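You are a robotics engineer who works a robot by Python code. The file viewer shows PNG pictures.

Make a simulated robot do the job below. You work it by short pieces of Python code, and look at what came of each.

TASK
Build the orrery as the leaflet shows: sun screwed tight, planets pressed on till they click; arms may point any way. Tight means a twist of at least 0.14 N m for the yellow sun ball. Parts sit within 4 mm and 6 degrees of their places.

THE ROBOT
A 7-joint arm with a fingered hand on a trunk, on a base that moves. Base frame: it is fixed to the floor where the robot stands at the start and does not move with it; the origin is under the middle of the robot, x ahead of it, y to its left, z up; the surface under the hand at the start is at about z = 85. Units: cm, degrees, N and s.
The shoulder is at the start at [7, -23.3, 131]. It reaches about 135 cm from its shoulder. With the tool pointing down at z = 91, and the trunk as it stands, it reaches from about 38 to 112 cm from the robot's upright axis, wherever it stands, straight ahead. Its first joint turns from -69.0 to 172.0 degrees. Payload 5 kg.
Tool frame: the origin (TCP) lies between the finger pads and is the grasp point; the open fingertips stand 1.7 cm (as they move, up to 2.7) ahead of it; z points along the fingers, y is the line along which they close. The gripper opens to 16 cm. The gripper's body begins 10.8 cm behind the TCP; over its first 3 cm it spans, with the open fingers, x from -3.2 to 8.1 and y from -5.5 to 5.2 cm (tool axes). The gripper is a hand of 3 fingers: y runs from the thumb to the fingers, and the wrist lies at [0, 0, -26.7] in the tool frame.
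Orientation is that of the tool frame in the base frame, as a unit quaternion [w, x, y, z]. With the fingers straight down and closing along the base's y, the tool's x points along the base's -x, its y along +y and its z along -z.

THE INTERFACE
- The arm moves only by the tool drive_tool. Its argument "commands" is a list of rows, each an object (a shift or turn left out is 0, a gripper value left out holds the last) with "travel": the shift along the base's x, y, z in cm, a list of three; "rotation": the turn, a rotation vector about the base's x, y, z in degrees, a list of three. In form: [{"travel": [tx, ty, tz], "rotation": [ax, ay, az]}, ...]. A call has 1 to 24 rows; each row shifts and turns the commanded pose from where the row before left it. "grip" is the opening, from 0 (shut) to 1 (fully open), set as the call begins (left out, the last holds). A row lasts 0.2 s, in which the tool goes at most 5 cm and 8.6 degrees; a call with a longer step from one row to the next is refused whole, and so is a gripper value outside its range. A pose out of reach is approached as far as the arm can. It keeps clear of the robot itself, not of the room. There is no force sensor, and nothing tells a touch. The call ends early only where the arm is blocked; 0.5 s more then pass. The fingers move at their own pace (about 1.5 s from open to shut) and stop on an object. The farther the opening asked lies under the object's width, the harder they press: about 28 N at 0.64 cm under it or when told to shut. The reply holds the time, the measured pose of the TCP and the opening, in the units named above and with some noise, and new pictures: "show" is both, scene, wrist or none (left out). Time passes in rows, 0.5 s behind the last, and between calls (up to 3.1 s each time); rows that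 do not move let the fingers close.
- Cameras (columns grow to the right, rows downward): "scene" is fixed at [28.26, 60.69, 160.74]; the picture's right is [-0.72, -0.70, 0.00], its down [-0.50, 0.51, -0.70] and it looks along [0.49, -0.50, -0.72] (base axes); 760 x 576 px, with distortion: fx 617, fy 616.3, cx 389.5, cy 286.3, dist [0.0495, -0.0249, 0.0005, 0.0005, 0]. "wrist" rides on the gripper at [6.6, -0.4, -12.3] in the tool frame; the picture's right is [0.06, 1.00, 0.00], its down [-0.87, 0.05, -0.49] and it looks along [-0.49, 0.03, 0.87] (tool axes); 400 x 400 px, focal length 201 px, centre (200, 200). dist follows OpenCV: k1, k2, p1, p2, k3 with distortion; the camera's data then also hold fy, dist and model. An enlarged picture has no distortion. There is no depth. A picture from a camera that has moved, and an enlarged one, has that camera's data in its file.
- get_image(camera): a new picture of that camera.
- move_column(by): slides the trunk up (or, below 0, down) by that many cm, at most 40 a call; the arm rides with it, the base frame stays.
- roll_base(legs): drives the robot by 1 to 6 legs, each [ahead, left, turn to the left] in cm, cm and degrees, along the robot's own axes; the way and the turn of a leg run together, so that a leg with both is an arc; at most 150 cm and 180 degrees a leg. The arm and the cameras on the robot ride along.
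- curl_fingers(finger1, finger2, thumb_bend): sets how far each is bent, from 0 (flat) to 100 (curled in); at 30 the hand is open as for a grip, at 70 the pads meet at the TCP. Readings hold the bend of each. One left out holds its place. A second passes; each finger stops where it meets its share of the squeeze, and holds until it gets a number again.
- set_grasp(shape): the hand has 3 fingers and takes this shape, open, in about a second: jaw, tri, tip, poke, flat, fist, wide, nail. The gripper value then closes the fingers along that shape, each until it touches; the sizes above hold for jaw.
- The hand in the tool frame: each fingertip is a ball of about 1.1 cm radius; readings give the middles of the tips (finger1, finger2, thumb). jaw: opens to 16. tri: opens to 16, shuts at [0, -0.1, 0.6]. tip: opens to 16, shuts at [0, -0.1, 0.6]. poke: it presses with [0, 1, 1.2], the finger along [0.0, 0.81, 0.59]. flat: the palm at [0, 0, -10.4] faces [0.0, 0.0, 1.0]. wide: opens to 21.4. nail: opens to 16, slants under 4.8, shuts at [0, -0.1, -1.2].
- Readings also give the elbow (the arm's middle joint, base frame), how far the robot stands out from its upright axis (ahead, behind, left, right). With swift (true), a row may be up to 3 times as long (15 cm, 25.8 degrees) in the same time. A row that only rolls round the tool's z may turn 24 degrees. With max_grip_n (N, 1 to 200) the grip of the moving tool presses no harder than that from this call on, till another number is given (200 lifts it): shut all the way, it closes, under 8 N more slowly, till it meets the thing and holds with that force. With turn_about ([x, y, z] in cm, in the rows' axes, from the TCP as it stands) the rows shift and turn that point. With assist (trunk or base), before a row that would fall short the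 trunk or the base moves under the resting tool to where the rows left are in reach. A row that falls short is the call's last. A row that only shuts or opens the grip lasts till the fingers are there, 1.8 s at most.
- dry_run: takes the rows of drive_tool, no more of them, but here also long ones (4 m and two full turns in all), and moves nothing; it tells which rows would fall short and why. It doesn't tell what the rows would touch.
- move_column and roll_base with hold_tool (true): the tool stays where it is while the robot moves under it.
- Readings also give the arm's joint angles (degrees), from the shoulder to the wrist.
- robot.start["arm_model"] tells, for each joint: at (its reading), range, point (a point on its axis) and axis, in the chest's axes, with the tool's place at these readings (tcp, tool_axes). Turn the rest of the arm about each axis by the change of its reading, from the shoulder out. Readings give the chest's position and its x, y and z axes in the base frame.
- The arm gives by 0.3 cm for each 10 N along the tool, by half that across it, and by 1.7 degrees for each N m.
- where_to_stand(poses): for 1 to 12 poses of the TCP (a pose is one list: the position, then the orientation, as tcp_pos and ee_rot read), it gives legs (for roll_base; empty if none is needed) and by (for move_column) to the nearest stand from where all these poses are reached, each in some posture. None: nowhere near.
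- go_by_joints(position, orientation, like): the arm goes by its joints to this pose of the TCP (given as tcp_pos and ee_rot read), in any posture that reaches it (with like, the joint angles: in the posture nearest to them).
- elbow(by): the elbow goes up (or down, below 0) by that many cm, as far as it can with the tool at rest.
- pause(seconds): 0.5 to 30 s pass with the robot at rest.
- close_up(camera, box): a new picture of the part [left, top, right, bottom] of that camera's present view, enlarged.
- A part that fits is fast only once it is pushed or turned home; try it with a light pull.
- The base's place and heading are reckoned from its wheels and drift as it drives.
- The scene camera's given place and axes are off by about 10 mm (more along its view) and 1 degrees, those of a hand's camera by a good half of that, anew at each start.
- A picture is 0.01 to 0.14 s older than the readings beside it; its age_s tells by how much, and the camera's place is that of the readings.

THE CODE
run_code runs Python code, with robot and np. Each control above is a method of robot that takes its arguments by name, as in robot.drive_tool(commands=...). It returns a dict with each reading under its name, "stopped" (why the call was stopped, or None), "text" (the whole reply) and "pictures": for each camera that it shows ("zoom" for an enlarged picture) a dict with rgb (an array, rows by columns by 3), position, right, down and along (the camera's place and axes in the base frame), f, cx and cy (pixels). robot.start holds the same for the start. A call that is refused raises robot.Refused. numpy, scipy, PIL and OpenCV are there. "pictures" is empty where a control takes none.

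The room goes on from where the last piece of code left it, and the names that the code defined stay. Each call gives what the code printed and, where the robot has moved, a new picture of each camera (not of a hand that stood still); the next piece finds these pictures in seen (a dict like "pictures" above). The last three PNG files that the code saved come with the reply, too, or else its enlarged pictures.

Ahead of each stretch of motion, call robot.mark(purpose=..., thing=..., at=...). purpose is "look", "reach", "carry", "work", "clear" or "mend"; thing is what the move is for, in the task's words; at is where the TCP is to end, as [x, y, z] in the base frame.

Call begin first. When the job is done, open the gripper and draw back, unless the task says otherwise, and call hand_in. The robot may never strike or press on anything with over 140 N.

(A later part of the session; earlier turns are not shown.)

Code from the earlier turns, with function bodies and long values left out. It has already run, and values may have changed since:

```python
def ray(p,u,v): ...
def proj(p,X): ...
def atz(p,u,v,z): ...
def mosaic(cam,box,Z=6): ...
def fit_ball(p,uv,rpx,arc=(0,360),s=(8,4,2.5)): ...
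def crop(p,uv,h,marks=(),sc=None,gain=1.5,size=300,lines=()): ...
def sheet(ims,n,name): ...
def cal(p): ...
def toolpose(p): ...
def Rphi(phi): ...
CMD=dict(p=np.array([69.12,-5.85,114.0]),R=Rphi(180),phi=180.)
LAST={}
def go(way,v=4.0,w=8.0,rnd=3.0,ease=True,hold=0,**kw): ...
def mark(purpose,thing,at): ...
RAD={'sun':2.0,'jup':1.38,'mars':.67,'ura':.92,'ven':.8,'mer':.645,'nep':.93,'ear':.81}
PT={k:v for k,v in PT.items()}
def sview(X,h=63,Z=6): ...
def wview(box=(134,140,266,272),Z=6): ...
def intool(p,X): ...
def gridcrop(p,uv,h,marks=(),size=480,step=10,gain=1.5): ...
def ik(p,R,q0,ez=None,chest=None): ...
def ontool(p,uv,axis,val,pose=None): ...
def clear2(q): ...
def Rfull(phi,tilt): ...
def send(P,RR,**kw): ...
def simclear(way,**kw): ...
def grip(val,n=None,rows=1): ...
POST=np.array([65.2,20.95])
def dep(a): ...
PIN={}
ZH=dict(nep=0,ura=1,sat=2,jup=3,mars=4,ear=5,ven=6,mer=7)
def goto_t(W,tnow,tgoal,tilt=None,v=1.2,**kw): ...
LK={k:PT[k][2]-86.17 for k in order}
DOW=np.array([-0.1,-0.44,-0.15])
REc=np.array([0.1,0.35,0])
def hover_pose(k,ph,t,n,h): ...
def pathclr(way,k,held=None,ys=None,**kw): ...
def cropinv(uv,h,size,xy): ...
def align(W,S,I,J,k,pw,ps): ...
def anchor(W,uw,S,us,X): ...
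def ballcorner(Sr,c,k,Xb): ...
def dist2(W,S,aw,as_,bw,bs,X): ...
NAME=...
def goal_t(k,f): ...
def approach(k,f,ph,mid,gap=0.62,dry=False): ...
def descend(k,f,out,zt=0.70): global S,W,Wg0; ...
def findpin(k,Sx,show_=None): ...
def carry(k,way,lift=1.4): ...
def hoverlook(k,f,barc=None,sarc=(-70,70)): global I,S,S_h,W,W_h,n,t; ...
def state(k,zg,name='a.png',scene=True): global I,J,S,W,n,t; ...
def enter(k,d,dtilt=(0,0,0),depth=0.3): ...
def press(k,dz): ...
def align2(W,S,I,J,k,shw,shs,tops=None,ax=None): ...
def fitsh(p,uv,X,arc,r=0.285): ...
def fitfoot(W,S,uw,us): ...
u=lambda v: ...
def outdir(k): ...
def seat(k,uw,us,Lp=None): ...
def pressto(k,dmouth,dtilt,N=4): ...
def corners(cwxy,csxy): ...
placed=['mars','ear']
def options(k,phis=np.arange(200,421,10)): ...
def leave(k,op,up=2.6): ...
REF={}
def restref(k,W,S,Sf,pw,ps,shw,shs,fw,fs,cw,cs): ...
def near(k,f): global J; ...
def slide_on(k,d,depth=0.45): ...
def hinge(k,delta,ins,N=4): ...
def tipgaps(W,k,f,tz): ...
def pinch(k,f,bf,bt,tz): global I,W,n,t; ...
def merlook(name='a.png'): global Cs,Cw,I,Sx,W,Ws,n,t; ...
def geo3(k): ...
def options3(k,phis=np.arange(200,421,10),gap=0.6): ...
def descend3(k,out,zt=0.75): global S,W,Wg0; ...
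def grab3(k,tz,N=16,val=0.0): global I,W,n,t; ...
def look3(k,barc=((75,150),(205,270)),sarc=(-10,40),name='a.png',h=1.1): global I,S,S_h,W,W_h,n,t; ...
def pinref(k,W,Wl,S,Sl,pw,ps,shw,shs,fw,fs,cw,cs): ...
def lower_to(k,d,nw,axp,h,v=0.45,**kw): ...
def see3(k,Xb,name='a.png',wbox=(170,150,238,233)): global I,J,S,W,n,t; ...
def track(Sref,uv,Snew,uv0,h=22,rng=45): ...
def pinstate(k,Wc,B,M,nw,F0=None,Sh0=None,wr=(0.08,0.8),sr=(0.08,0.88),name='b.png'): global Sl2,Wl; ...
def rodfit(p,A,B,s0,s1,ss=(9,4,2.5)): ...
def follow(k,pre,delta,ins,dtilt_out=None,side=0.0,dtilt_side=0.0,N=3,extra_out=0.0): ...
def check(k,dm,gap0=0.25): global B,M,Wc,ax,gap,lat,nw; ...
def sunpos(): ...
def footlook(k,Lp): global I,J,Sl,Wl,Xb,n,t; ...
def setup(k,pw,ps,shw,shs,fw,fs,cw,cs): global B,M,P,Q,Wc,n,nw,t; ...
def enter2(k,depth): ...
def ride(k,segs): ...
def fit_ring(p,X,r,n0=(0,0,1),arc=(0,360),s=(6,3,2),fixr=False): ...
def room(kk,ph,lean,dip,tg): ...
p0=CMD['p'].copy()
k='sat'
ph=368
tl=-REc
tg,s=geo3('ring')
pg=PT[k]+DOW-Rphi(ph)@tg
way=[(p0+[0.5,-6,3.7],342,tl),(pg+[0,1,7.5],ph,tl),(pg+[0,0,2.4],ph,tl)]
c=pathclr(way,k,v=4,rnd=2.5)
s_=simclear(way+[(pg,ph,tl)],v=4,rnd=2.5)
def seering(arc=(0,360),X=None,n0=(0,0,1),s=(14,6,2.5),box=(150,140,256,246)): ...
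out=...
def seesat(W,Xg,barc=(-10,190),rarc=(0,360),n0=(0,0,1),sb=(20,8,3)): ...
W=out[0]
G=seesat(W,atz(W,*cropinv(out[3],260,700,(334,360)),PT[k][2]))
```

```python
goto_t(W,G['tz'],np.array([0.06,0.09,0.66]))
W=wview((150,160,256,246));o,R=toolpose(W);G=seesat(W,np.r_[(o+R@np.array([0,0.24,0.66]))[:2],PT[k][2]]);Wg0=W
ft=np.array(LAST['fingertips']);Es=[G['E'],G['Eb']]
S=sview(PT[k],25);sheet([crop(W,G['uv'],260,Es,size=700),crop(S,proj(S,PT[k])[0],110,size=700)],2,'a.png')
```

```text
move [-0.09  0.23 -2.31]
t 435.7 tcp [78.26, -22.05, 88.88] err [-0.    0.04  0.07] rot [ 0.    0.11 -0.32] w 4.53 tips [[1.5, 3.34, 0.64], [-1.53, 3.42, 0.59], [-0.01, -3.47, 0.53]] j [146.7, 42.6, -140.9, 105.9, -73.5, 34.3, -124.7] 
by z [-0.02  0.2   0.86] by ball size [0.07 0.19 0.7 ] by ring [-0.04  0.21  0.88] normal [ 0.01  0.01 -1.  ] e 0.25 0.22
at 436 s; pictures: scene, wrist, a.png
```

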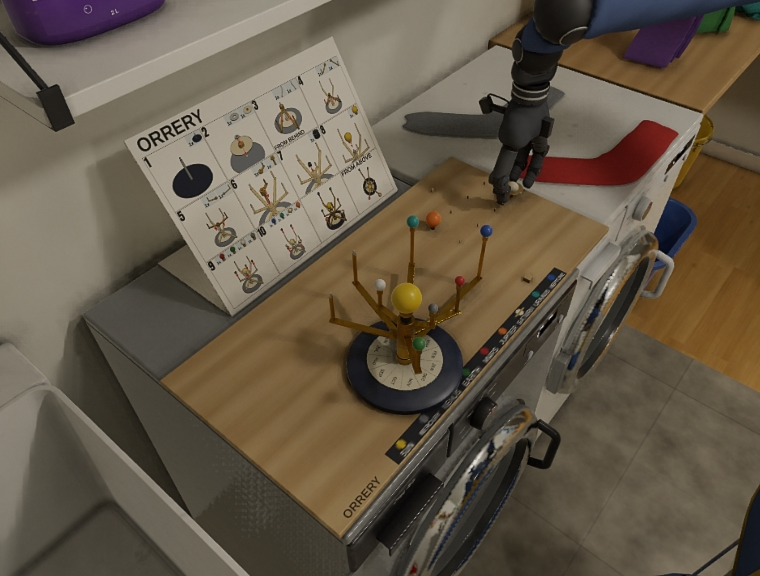

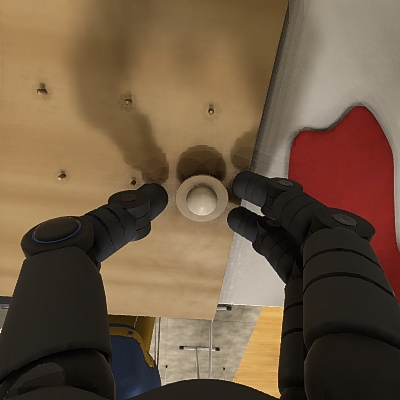

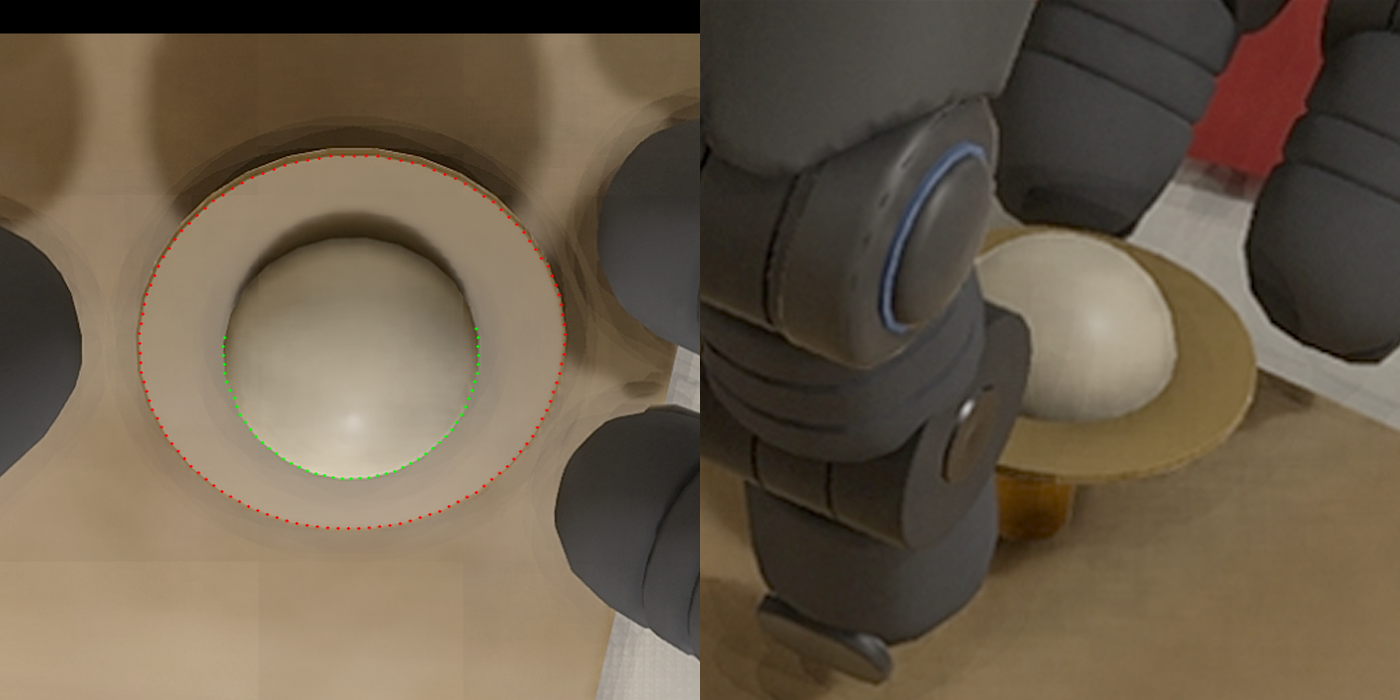

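```python
G0=G;grip(0.15,14)
W=wview((150,160,256,246));o,R=toolpose(W);G=seesat(W,o+R@G0['tz'],rarc=((-35,35),(75,95),(160,240),(285,325)),sb=(8,4,2.5))
S=sview(PT[k],25);sheet([crop(W,G['uv'],260,[G['E'],G['Eb']],size=700),crop(S,proj(S,PT[k])[0],110,size=700)],2,'a.png')
```

```text
t 437.0 tcp [78.22, -22.01, 89.08] err [-0.04  0.08  0.27] rot [ 0.12  0.12 -0.32] w 3.03 tips [[1.5, 2.09, 0.53], [-1.54, 1.98, 0.37], [0.0, -2.36, 0.23]] j [146.8, 42.7, -140.9, 105.8, -73.5, 34.4, -124.7] 
by z [-0.04  0.18  0.86] by ball size [-0.4   0.21  1.52] by ring [-0.02  0.19  0.81] normal [-0.04 -0.01 -1.  ] e 1.28 0.92
at 437 s; pictures: scene, wrist, a.png
```

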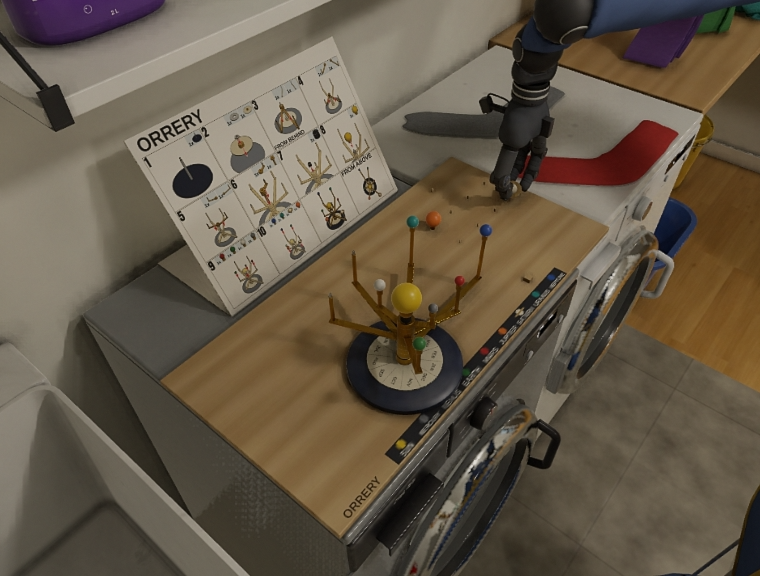

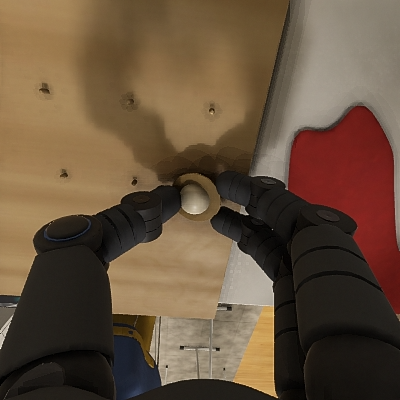

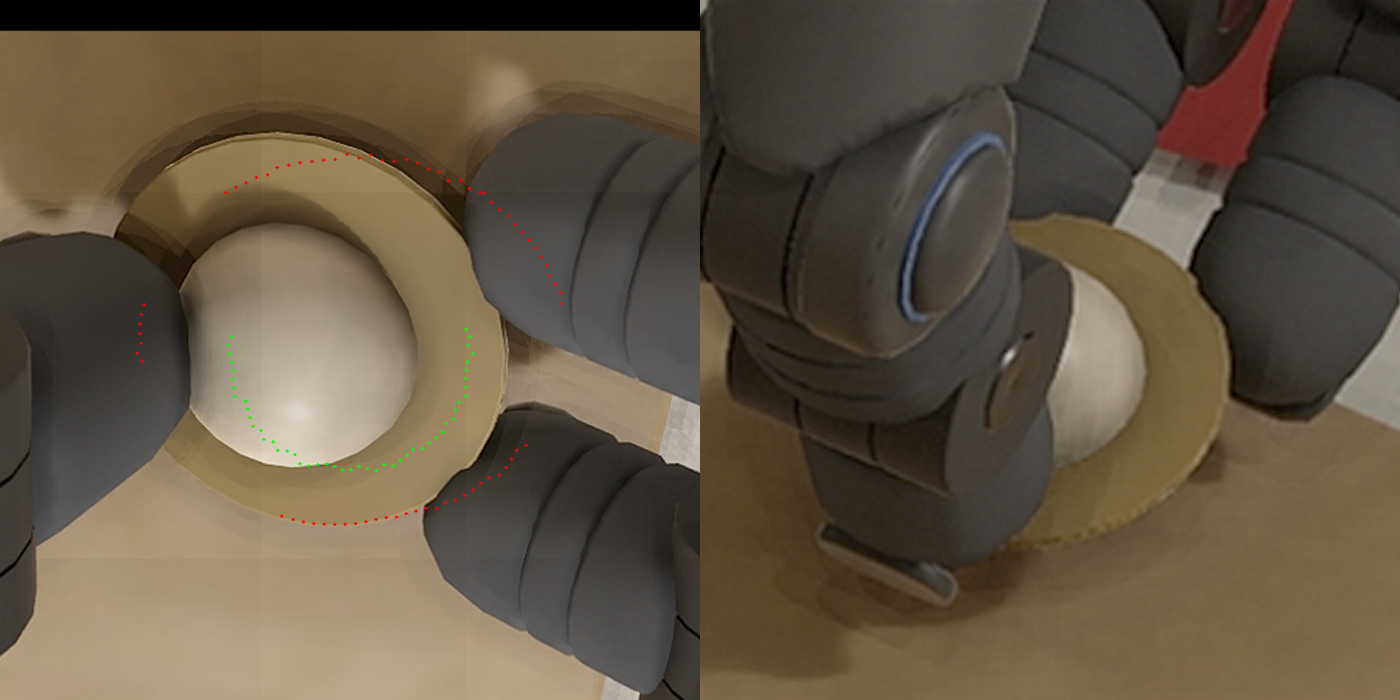

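```python
o,R=toolpose(W);ub=cropinv(G['uv'],260,700,(298,345));Xg=atz(W,*ub,88.1);ng=R@np.array([0,-0.3,-0.95])
ub,ab,Eb,eb=fit_ball(W,ub,90,arc=(50,140),s=(6,4,2.5));print(ub,ab*W['f'],eb)
C,rr,nr,E,e=fit_ring(W,Xg,2.0,n0=ng,arc=((-40,55),(130,200),(255,275)),s=(10,6,3,2),fixr=True);print('wrist',intool(W,C),R.T@nr,nr,e)
Xs=Xg+[0,0.3,0]
C2,rr2,nr2,E2,e2=fit_ring(S,Xs,2.0,n0=nr,arc=((0,200),),s=(10,6,3,2),fixr=True);print('scene',C2,nr2,e2, 'mouth',C2-2.0*nr2)
sheet([crop(W,G['uv'],260,[E,Eb],size=700),crop(S,proj(S,PT[k])[0],110,[E2],size=700)],2,'a.png')
```

```text
[269.24 231.57] 94.21579516560395 0.12893864921505838
wrist [ 0.05 -0.35  0.88] [ 0.05 -0.32 -0.95] [0.01 0.32 0.95] 0.5347720951018338
scene [ 78.38 -21.48  88.23] [-0.07  0.33  0.94] 0.30023128906562924 mouth [ 78.52 -22.14  86.35]
at 437 s; pictures: a.png
```

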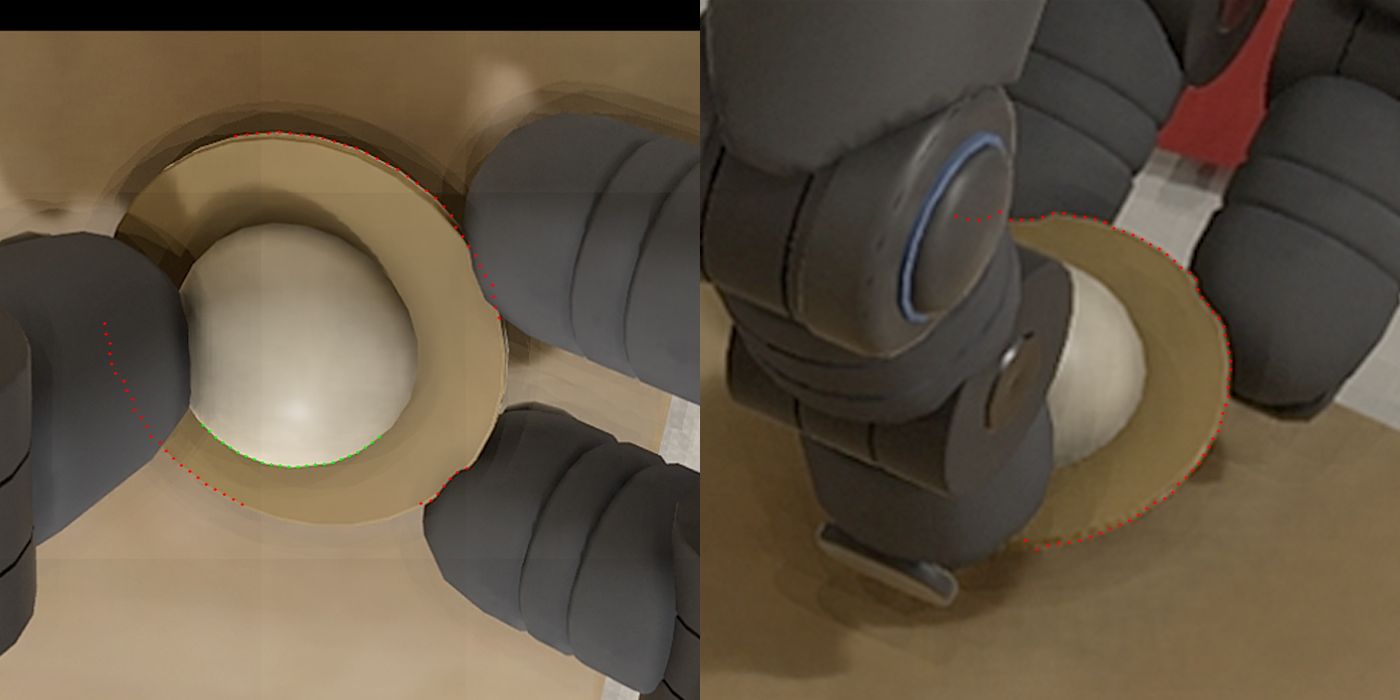

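```python
mark('mend',NAME[k],CMD['p']-[0,0,0.3])
grip(0.29,5)
W=wview((150,160,256,246));o,R=toolpose(W);S=sview(PT[k],25)
sheet([crop(W,G0['uv'],260,size=700),crop(S,proj(S,PT[k])[0],110,size=700)],2,'a.png')
```

```text
t 438.4 tcp [78.24, -22.12, 88.93] err [-0.02 -0.03  0.12] rot [ 0.    0.11 -0.32] w 4.63 tips [[1.47, 3.34, 0.59], [-1.48, 3.26, 0.66], [-0.02, -3.46, 0.54]] j [146.8, 42.6, -141.0, 105.9, -73.5, 34.3, -124.7]
at 438 s; pictures: scene, wrist, a.png
```

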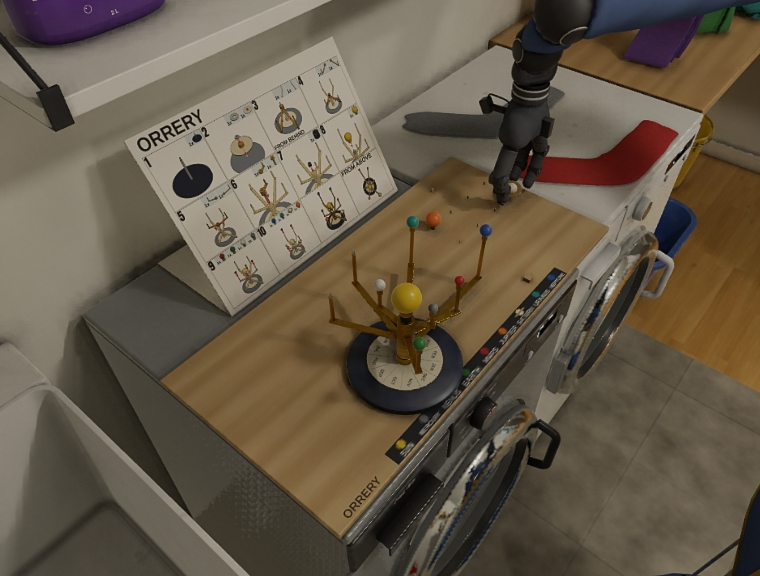

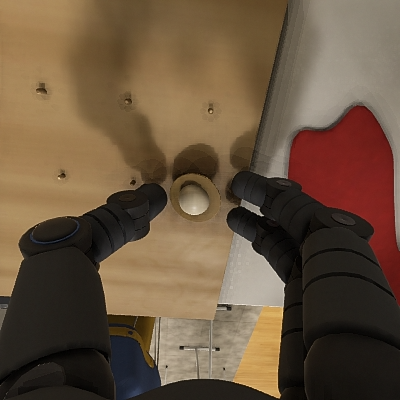

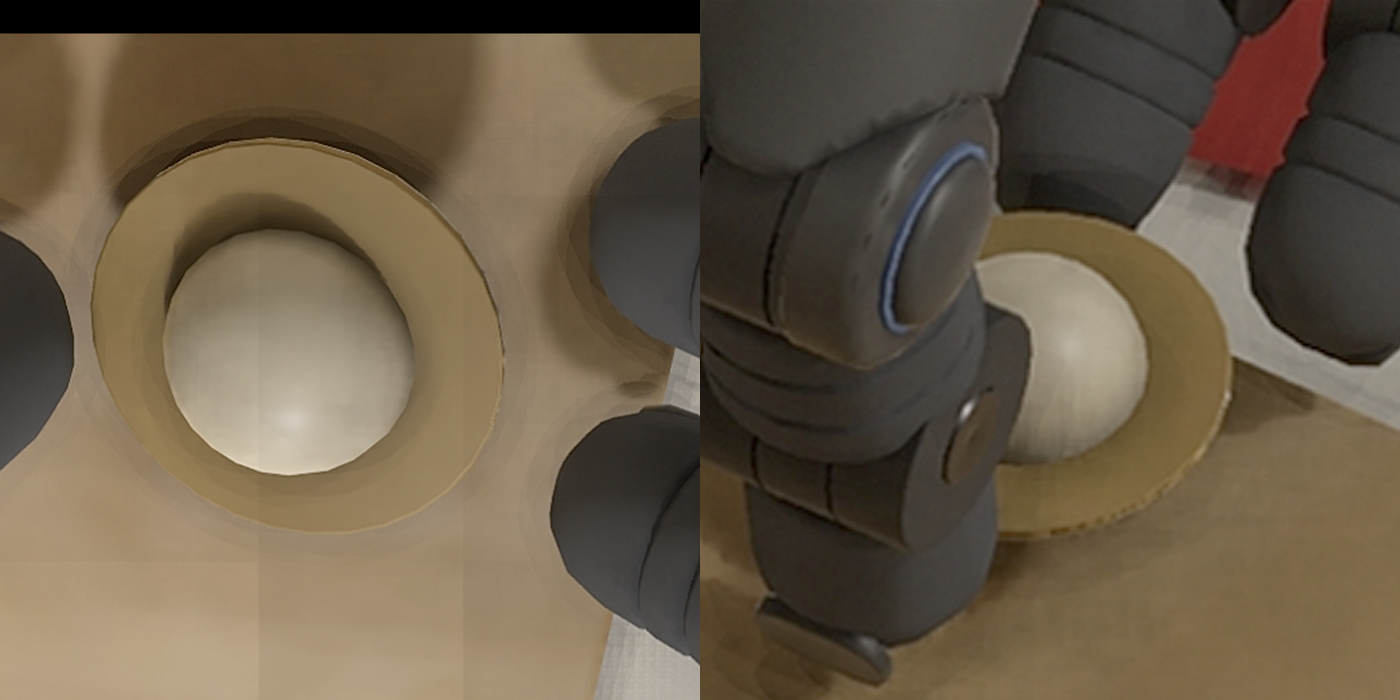

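```python
ub=cropinv(G0['uv'],260,700,(289,351));Xg=atz(W,*ub,88.15)
G=seesat(W,Xg,barc=(40,220),n0=R@np.array([0.03,-0.3,-0.95]),sb=(6,4,2.5))
C2,rr2,nr2,E2,e2=fit_ring(S,np.array([78.38,-21.48,88.23]),2.0,n0=(-0.05,0.32,0.94),arc=((0,200),),s=(6,3,2),fixr=True);print('scene',C2,nr2,e2,'mouth',C2-2.04*nr2)
print('peg in tool',G0['tz'],'tool y',R[:,1],'tool x',R[:,0])
sheet([crop(W,G0['uv'],260,[G['E'],G['Eb']],size=600),crop(S,proj(S,PT[k])[0],110,[E2],size=600)],2,'a.png')
```

```text
by z [ 0.03 -0.36  0.79] by ball size [ 0.12 -0.36  0.62] by ring [ 0.07 -0.36  0.7 ] normal [ 0.01 -0.27 -0.96] e 0.19 0.26
scene [ 78.39 -21.51  88.27] [-0.06  0.3   0.95] 0.19828271019501972 mouth [ 78.51 -22.13  86.33]
peg in tool [-0.02  0.2   0.86] tool y [ 0.13 -0.99  0.  ] tool x [0.99 0.13 0.  ]
at 438 s; pictures: a.png
```

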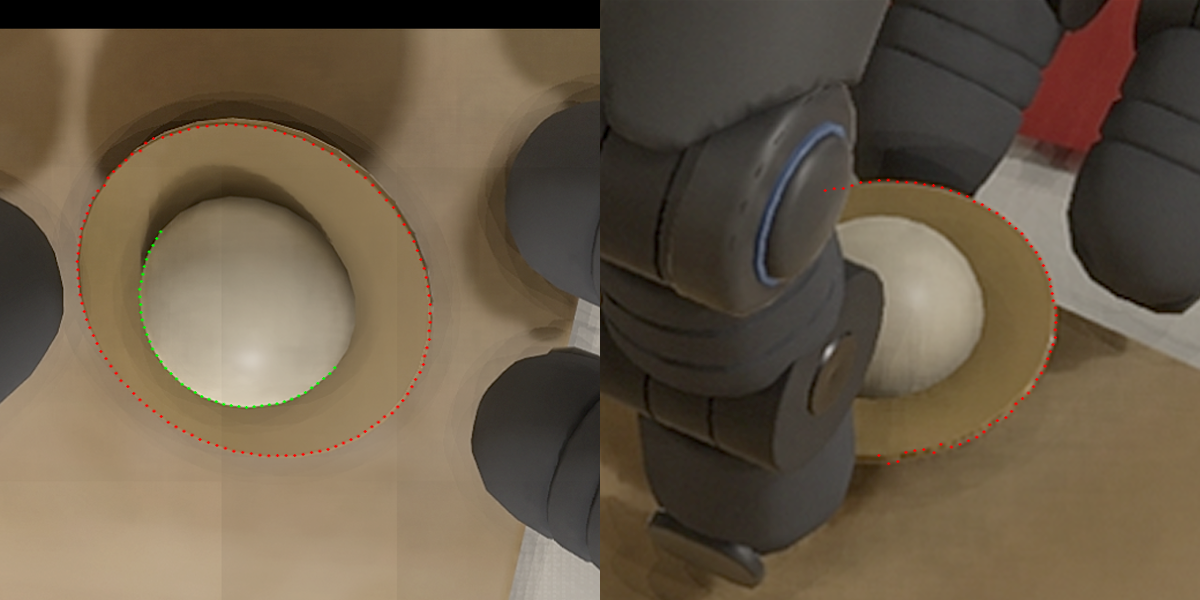

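```python
p0=CMD['p'].copy();ey=CMD['R'][:,1];ez=np.array([0,0,1.])
mark('mend',NAME[k],p0-0.28*ez)
pts=[(0,0.6),(0.35,1.0),(0.95,1.02),(1.25,1.02),(1.45,1.02),(1.45,1.02),(1.0,1.02),(0.3,1.0),(0,0.85)]
send([p0+a*ey+b*ez for a,b in pts],[CMD['R']]*len(pts))
W=wview((150,150,256,246));o,R=toolpose(W);S=sview(PT[k],25)
G=seesat(W,PT[k]+[0,-0.33,0],sb=(30,10,3))
sheet([crop(W,G['uv'],260,[G['E'],G['Eb']],size=600),crop(S,proj(S,PT[k])[0],110,size=600)],2,'a.png')
```

```text
t 440.7 tcp [78.26, -21.9, 89.81] err [-0.    0.19  0.15] rot [-0.11  0.11 -0.32] w 4.62 tips [[1.47, 3.34, 0.59], [-1.48, 3.26, 0.66], [-0.02, -3.46, 0.54]] j [147.0, 42.5, -140.5, 105.4, -74.4, 34.9, -125.2] 
by z [0.11 0.26 1.51] by ball size [0.08 0.27 1.57] by ring [0.03 0.28 1.74] normal [ 0.04  0.01 -1.  ] e 0.23 0.33
at 441 s; pictures: scene, wrist, a.png
```

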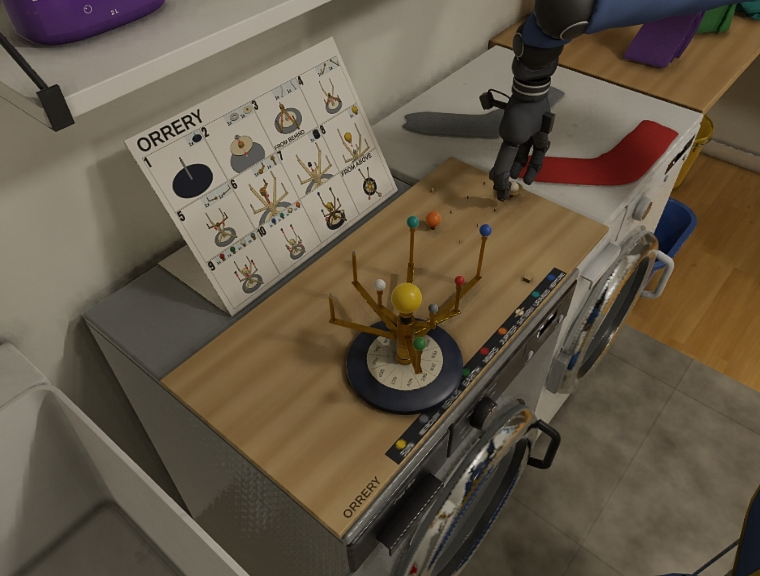

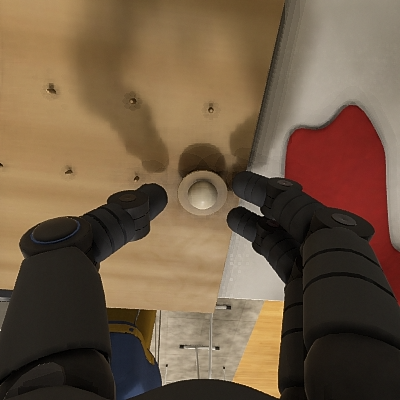

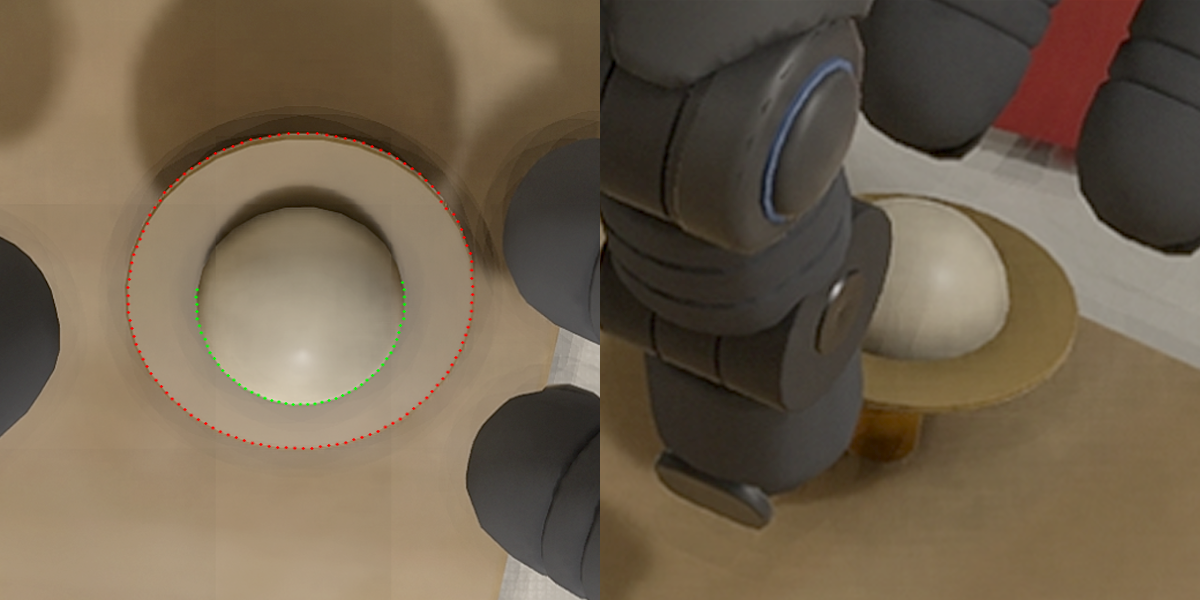

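```python
mark('reach',NAME[k],CMD['p']-[0,0,1.15])
goto_t(W,np.array([0.05,0.27,1.62]),np.array([0.01,0.23,0.46]))
W=wview((150,160,256,246));o,R=toolpose(W);G=seesat(W,np.r_[(o+R@np.array([0,0.24,0.5]))[:2],PT[k][2]]);Wg0=W;G0=G
ft=np.array(LAST['fingertips']);Es=[G['E'],G['Eb']]
for nm,X,r,arc in(('thumb',ft[2],1.17,(-70,40)),('f1',ft[0],1.02,(110,250)),('f2',ft[1],1.02,(130,260))):
    Xw=o+R@X;uu,aa,E,e=fit_ball(W,proj(W,Xw)[0],r*W['f']/((Xw-W['position'])@W['along']),arc=arc,s=(12,5,2.5));print(nm,ontool(W,uu,2,X[2]),e)
S=sview(PT[k],25);sheet([crop(W,G['uv'],260,Es,size=600),crop(S,proj(S,PT[k])[0],110,size=600)],2,'a.png')
```

```text
move [ 0.05 -0.04 -1.16]
t 441.5 tcp [78.25, -21.98, 88.51] err [-0.06  0.15  0.01] rot [ 0.    0.11 -0.32] w 4.62 tips [[1.47, 3.34, 0.59], [-1.48, 3.26, 0.66], [-0.02, -3.46, 0.54]] j [146.2, 42.9, -140.4, 106.0, -73.8, 33.9, -124.6] 
by z [0.04 0.22 0.39] by ball size [0.04 0.22 0.38] by ring [0.02 0.23 0.49] normal [ 0.04  0.01 -1.  ] e 0.24 0.34
thumb [-0.   -3.61  0.54] 0.4855858252780223
f1 [1.52 3.34 0.59] 0.44317974300956564
f2 [-1.56  3.32  0.66] 0.411864948764304
at 441 s; pictures: scene, wrist, a.png
```

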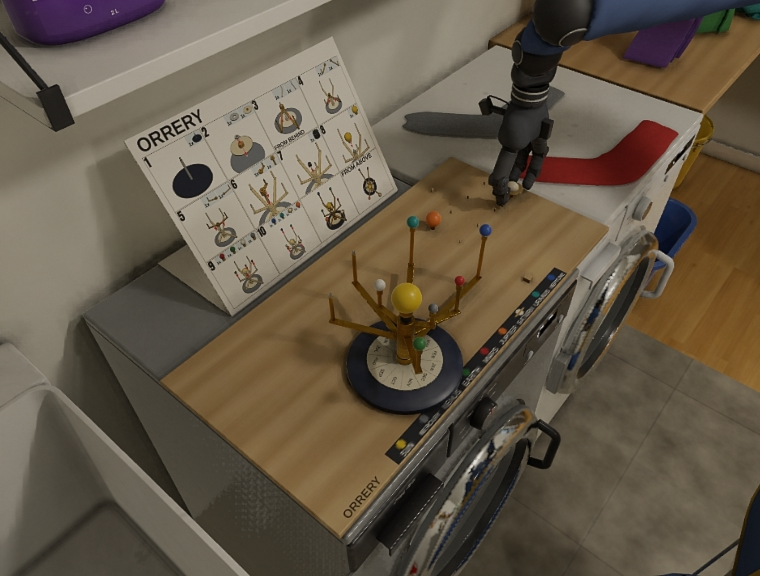

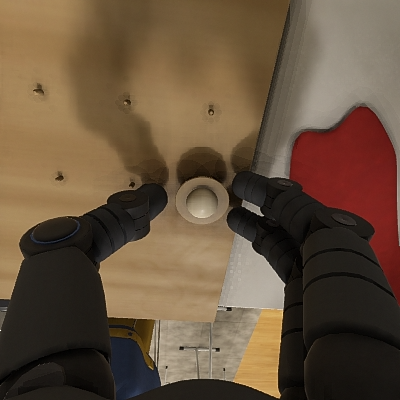

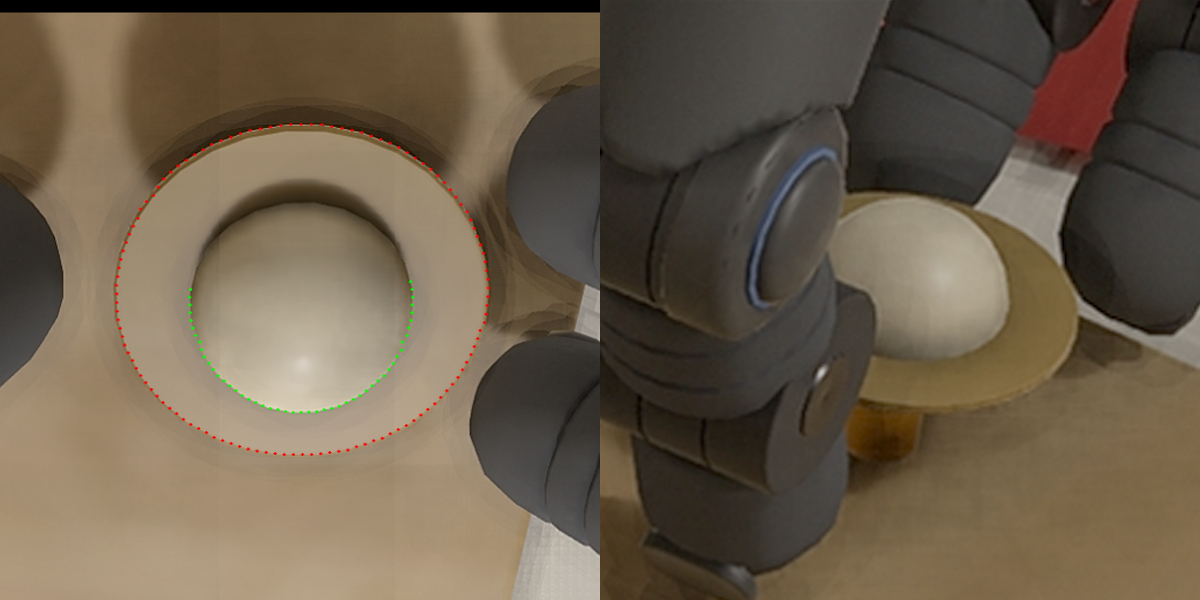

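```python
send([CMD['p']+0.07*CMD['R'][:,1]+[0,0,0.13]],[CMD['R']])
W=wview((150,160,256,246));o,R=toolpose(W);G=seesat(W,np.r_[(o+R@np.array([0,0.16,0.5]))[:2],PT[k][2]]);G0=G
if 0.36<G['tz'][2]<0.68 and 0.05<G['tz'][1]<0.25:
    grip(0.19,6)
    W=wview((150,160,256,246));o,R=toolpose(W);G=seesat(W,o+R@G0['tz'],rarc=((-35,55),(130,215),(255,275)),sb=(20,8,2.5))
S=sview(PT[k],25);sheet([crop(W,G['uv'],260,[G['E'],G['Eb']],size=700),crop(S,proj(S,PT[k])[0],110,size=700)],2,'a.png')
```

```text
t 442.0 tcp [78.34, -22.1, 88.63] err [0.02 0.1  0.  ] rot [ 0.    0.11 -0.32] w 4.62 tips [[1.47, 3.34, 0.59], [-1.48, 3.26, 0.66], [-0.02, -3.46, 0.54]] j [146.3, 42.9, -140.4, 105.8, -73.9, 34.0, -124.8] 
by z [0.   0.2  0.49] by ball size [-0.03  0.21  0.54] by ring [-0.05  0.21  0.65] normal [ 0.04  0.01 -1.  ] e 0.17 0.3
t 443.2 tcp [78.34, -22.1, 88.62] err [ 0.02  0.1  -0.01] rot [ 0.    0.11 -0.32] w 3.38 tips [[1.43, 2.69, 0.67], [-1.48, 2.66, 0.62], [0.0, -2.77, 0.53]] j [146.3, 42.9, -140.4, 105.8, -73.9, 34.0, -124.8] 
by z [0.01 0.24 0.49] by ball size [0.01 0.24 0.49] by ring [0.03 0.24 0.52] normal [ 0.03  0.01 -1.  ] e 0.3 0.2
at 443 s; pictures: scene, wrist, a.png
```

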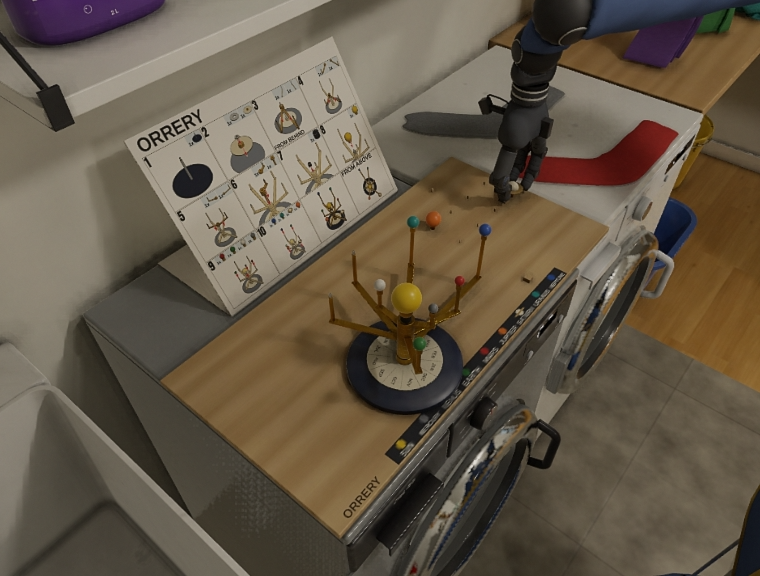

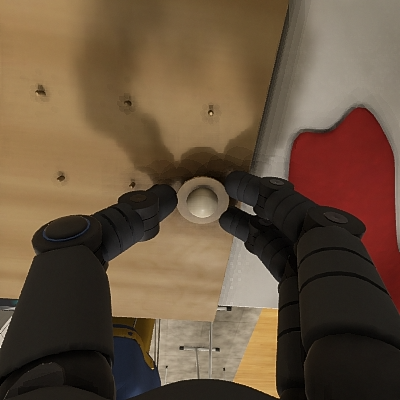

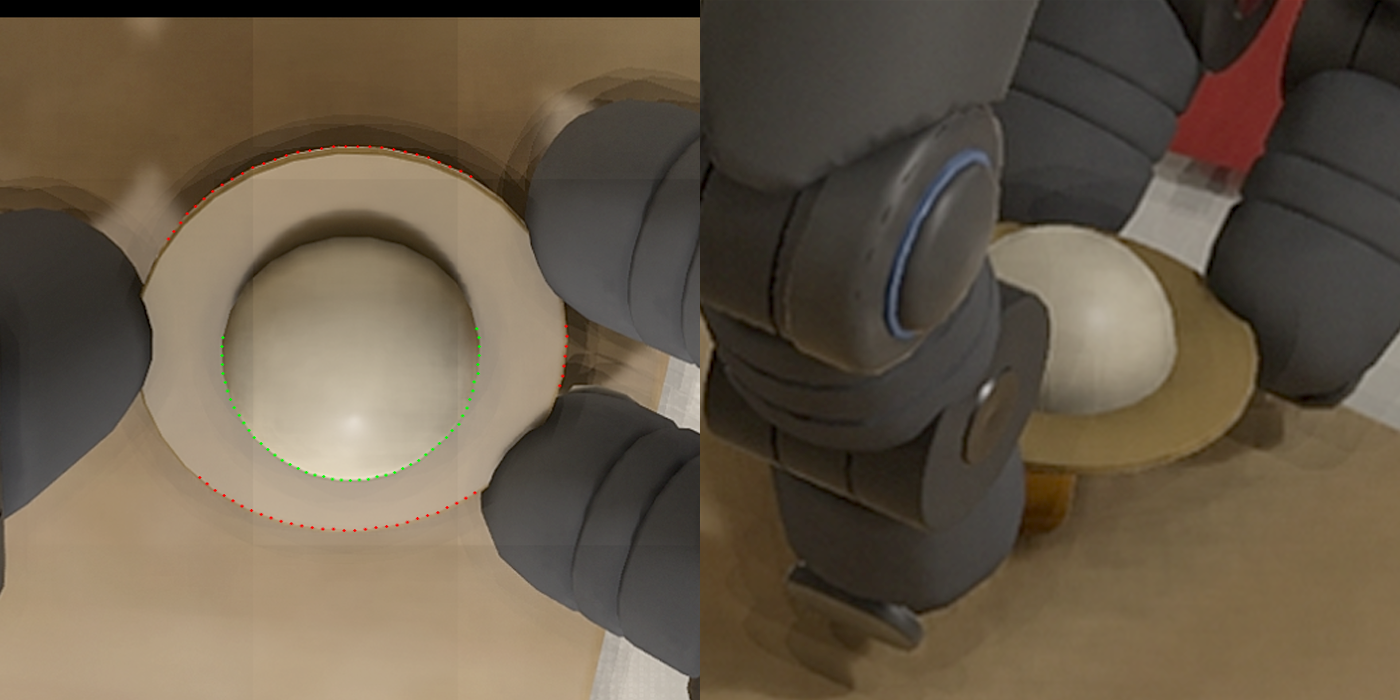

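```python
Sx=cal(mosaic('scene',[310,210,510,420]));PIN['sat'][2]=97.55
for kk in('sat','jup'):
    uv,c=findpin(kk,Sx);PIN[kk]=atz(Sx,*uv,PIN[kk][2]);print(kk,uv,round(c,2),PIN[kk],np.linalg.norm(PIN[kk][:2]-POST))
t=np.array([0.01,0.24,0.5]);n=np.array([0,0.01,-1.]);n/=np.linalg.norm(n)
ph=368;eo=outdir(k);axg=np.array([0,0,1.])+0.045*eo
phov,tl=hover_pose(k,ph,t,n,2.8);tm=t-LK[k]*n;m=phov+Rfull(ph,tl)@tm+0.12*eo;tl=tl+np.degrees(np.cross([0,0,1.],axg));phov=m-Rfull(ph,tl)@tm
p0=CMD['p'].copy();print(phov,tl)
way=[(p0+[0,2.5,9],ph,CMD['tilt']),(np.array([79.0,-3,106.0]),ph,tl*0.5),(np.array([79.5,12.5,106.3]),ph,tl),(phov+[0,0,1.5],ph,tl),(phov,ph,tl)]
CMD['p']=p0+[0,0,1.4];c=pathclr(way,k,held=t,v=4,rnd=2.0);s_=simclear(way,v=4,rnd=2.0);CMD['p']=p0
if c>0.8 and s_>2.2:
    carry(k,way)
    W=wview((150,135,256,246));S=sview(PIN[k]+[0,0,2.2],36);o,R=toolpose(W)
    G=seesat(W,o+R@t,rarc=((-35,55),(130,215),(255,275)),n0=R@n,sb=(8,4,2.5))
    pw0=proj(W,PIN[k]-[0,0.35,0.3])[0];ps0=proj(S,PIN[k]-[0,0,0.3])[0]
    sheet([crop(W,G['uv']+[0,-70],280,[G['E'],G['Eb']],size=700),crop(S,proj(S,PIN[k]+[0,0,2.2])[0],165,size=700),gridcrop(W,pw0,50,size=700,step=5),gridcrop(S,ps0,30,size=700,step=5)],2,'a.png')
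```

```text
sat [260.77 244.07] 0.97 [79.42 17.38 97.55] 14.657894064597869
jup [121.2 499.2] 0.95 [75.23 25.62 97.75] 11.060267710482336
[ 79.5   17.12 102.7 ] [-0.04  2.07  0.  ]
clearance [11.7 12.  12.2 11.4 11.3 10.5  8.5  6.5  5.4  4.9  4.9  5.5  6.3  6.1]
shelf room min 4.52 end 4.55 [ 138.    7. -127.   76.  -79.   55. -117.]
t 446.9 tcp [79.41, 17.19, 102.83] err [-0.09  0.07  0.13] rot [-0.24  0.21 -0.2 ] w 3.1 tips [[1.47, 2.48, 0.52], [-1.51, 2.63, 0.61], [0.03, -2.73, 0.51]] j [141.3, 5.4, -131.6, 77.2, -72.4, 58.8, -114.1] 
by z [0.05 0.25 0.5 ] by ball size [0.33 0.22 0.01] by ring [-0.02  0.27  0.61] normal [ 0.06 -0.01 -1.  ] e 1.14 1.03
at 447 s; pictures: scene, wrist, a.png
```

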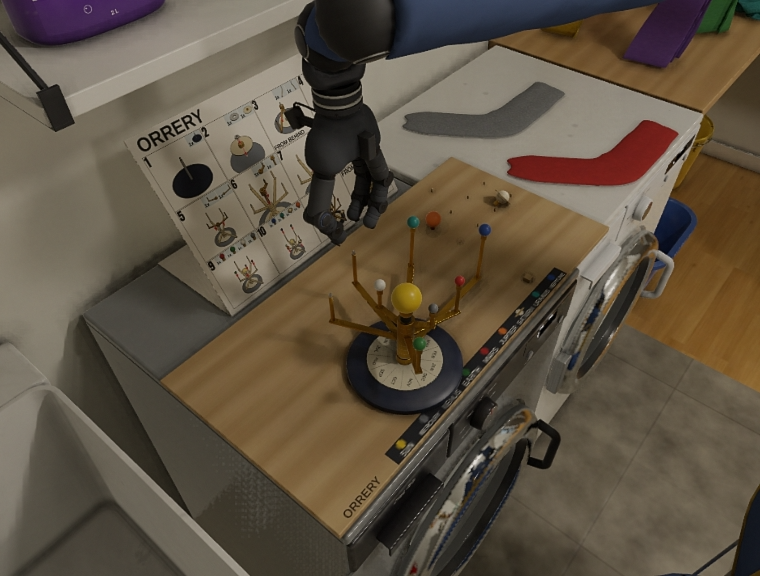

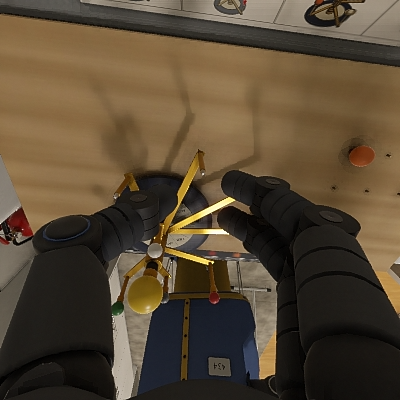

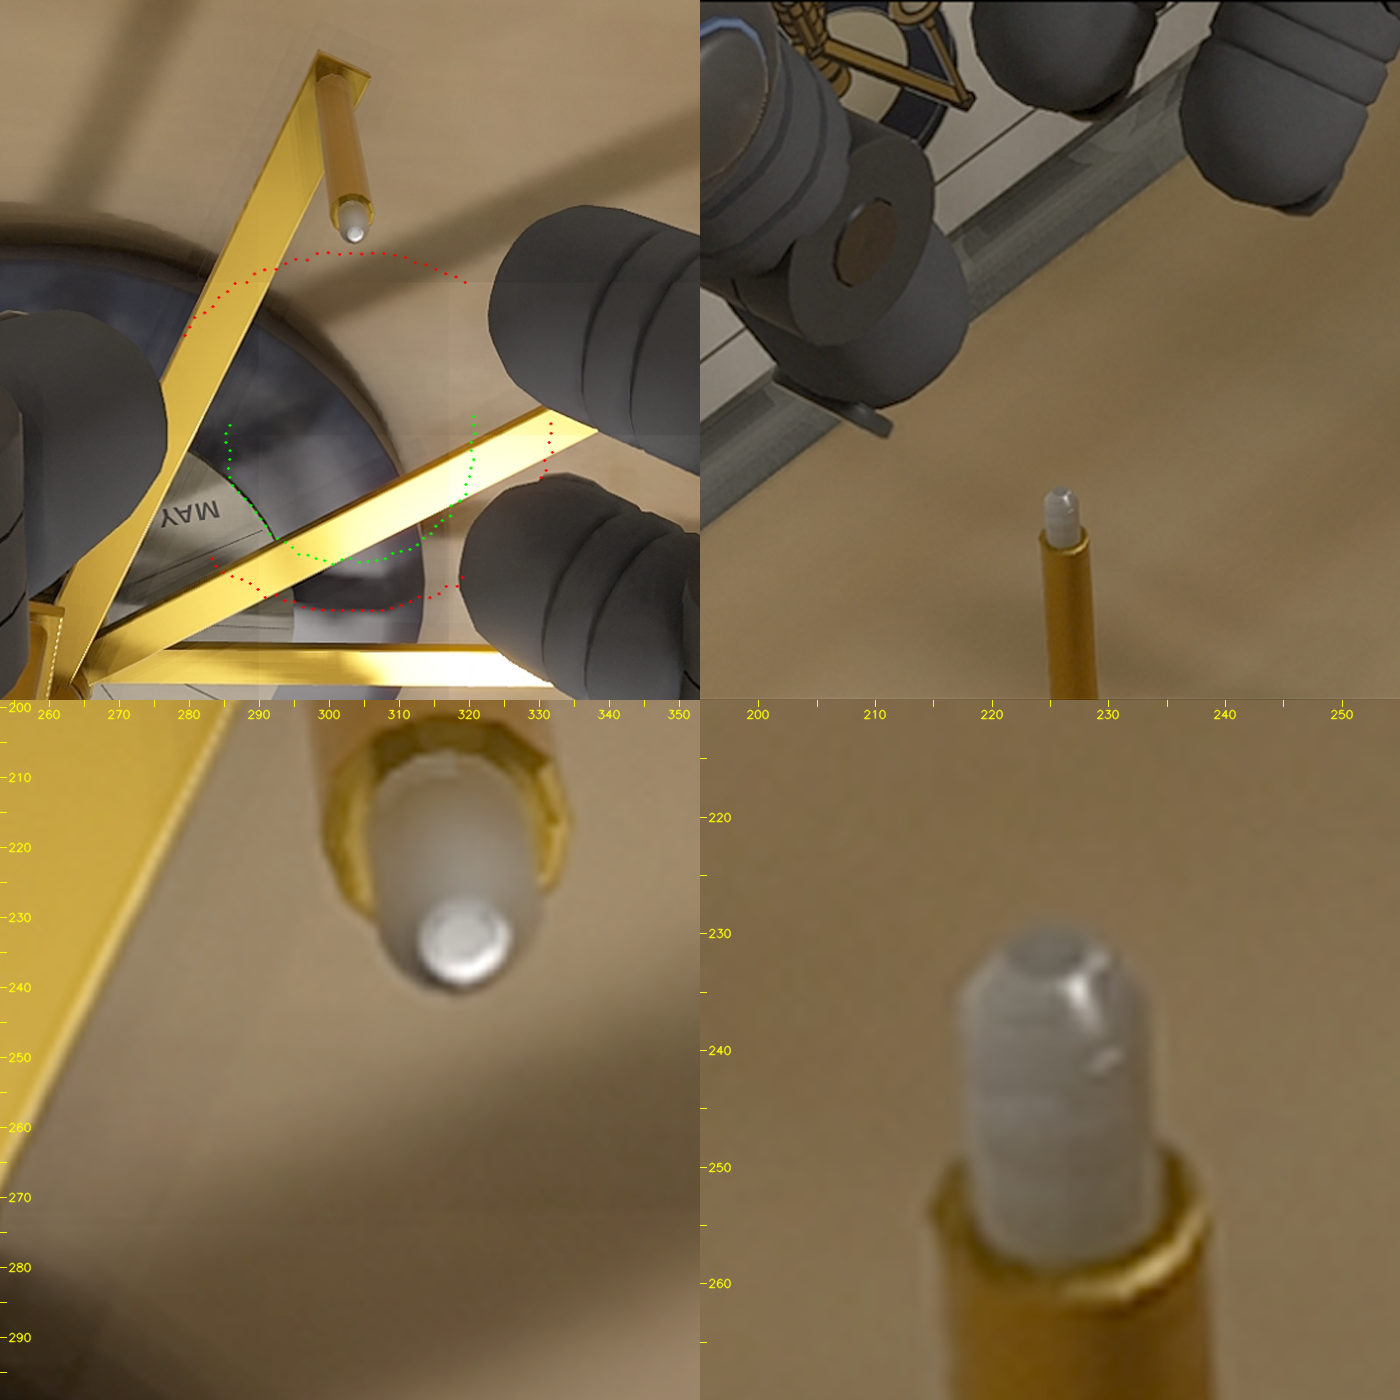

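```python
W_pinS,S_pinS=W,S
Wl_S=wview((170,135,236,201));Sl_S=sview(PIN[k]-[0,0,6.75]-0.3*outdir(k),20)
Sb_=cal(mosaic('scene',[440,165,560,245]))
sheet([gridcrop(Sb_,(372,200),110,size=900)],1,'a.png');print(atz(Sb_,372,200,87.4))
```

```text
[ 78.42 -19.17  87.4 ]
at 447 s; pictures: a.png
```

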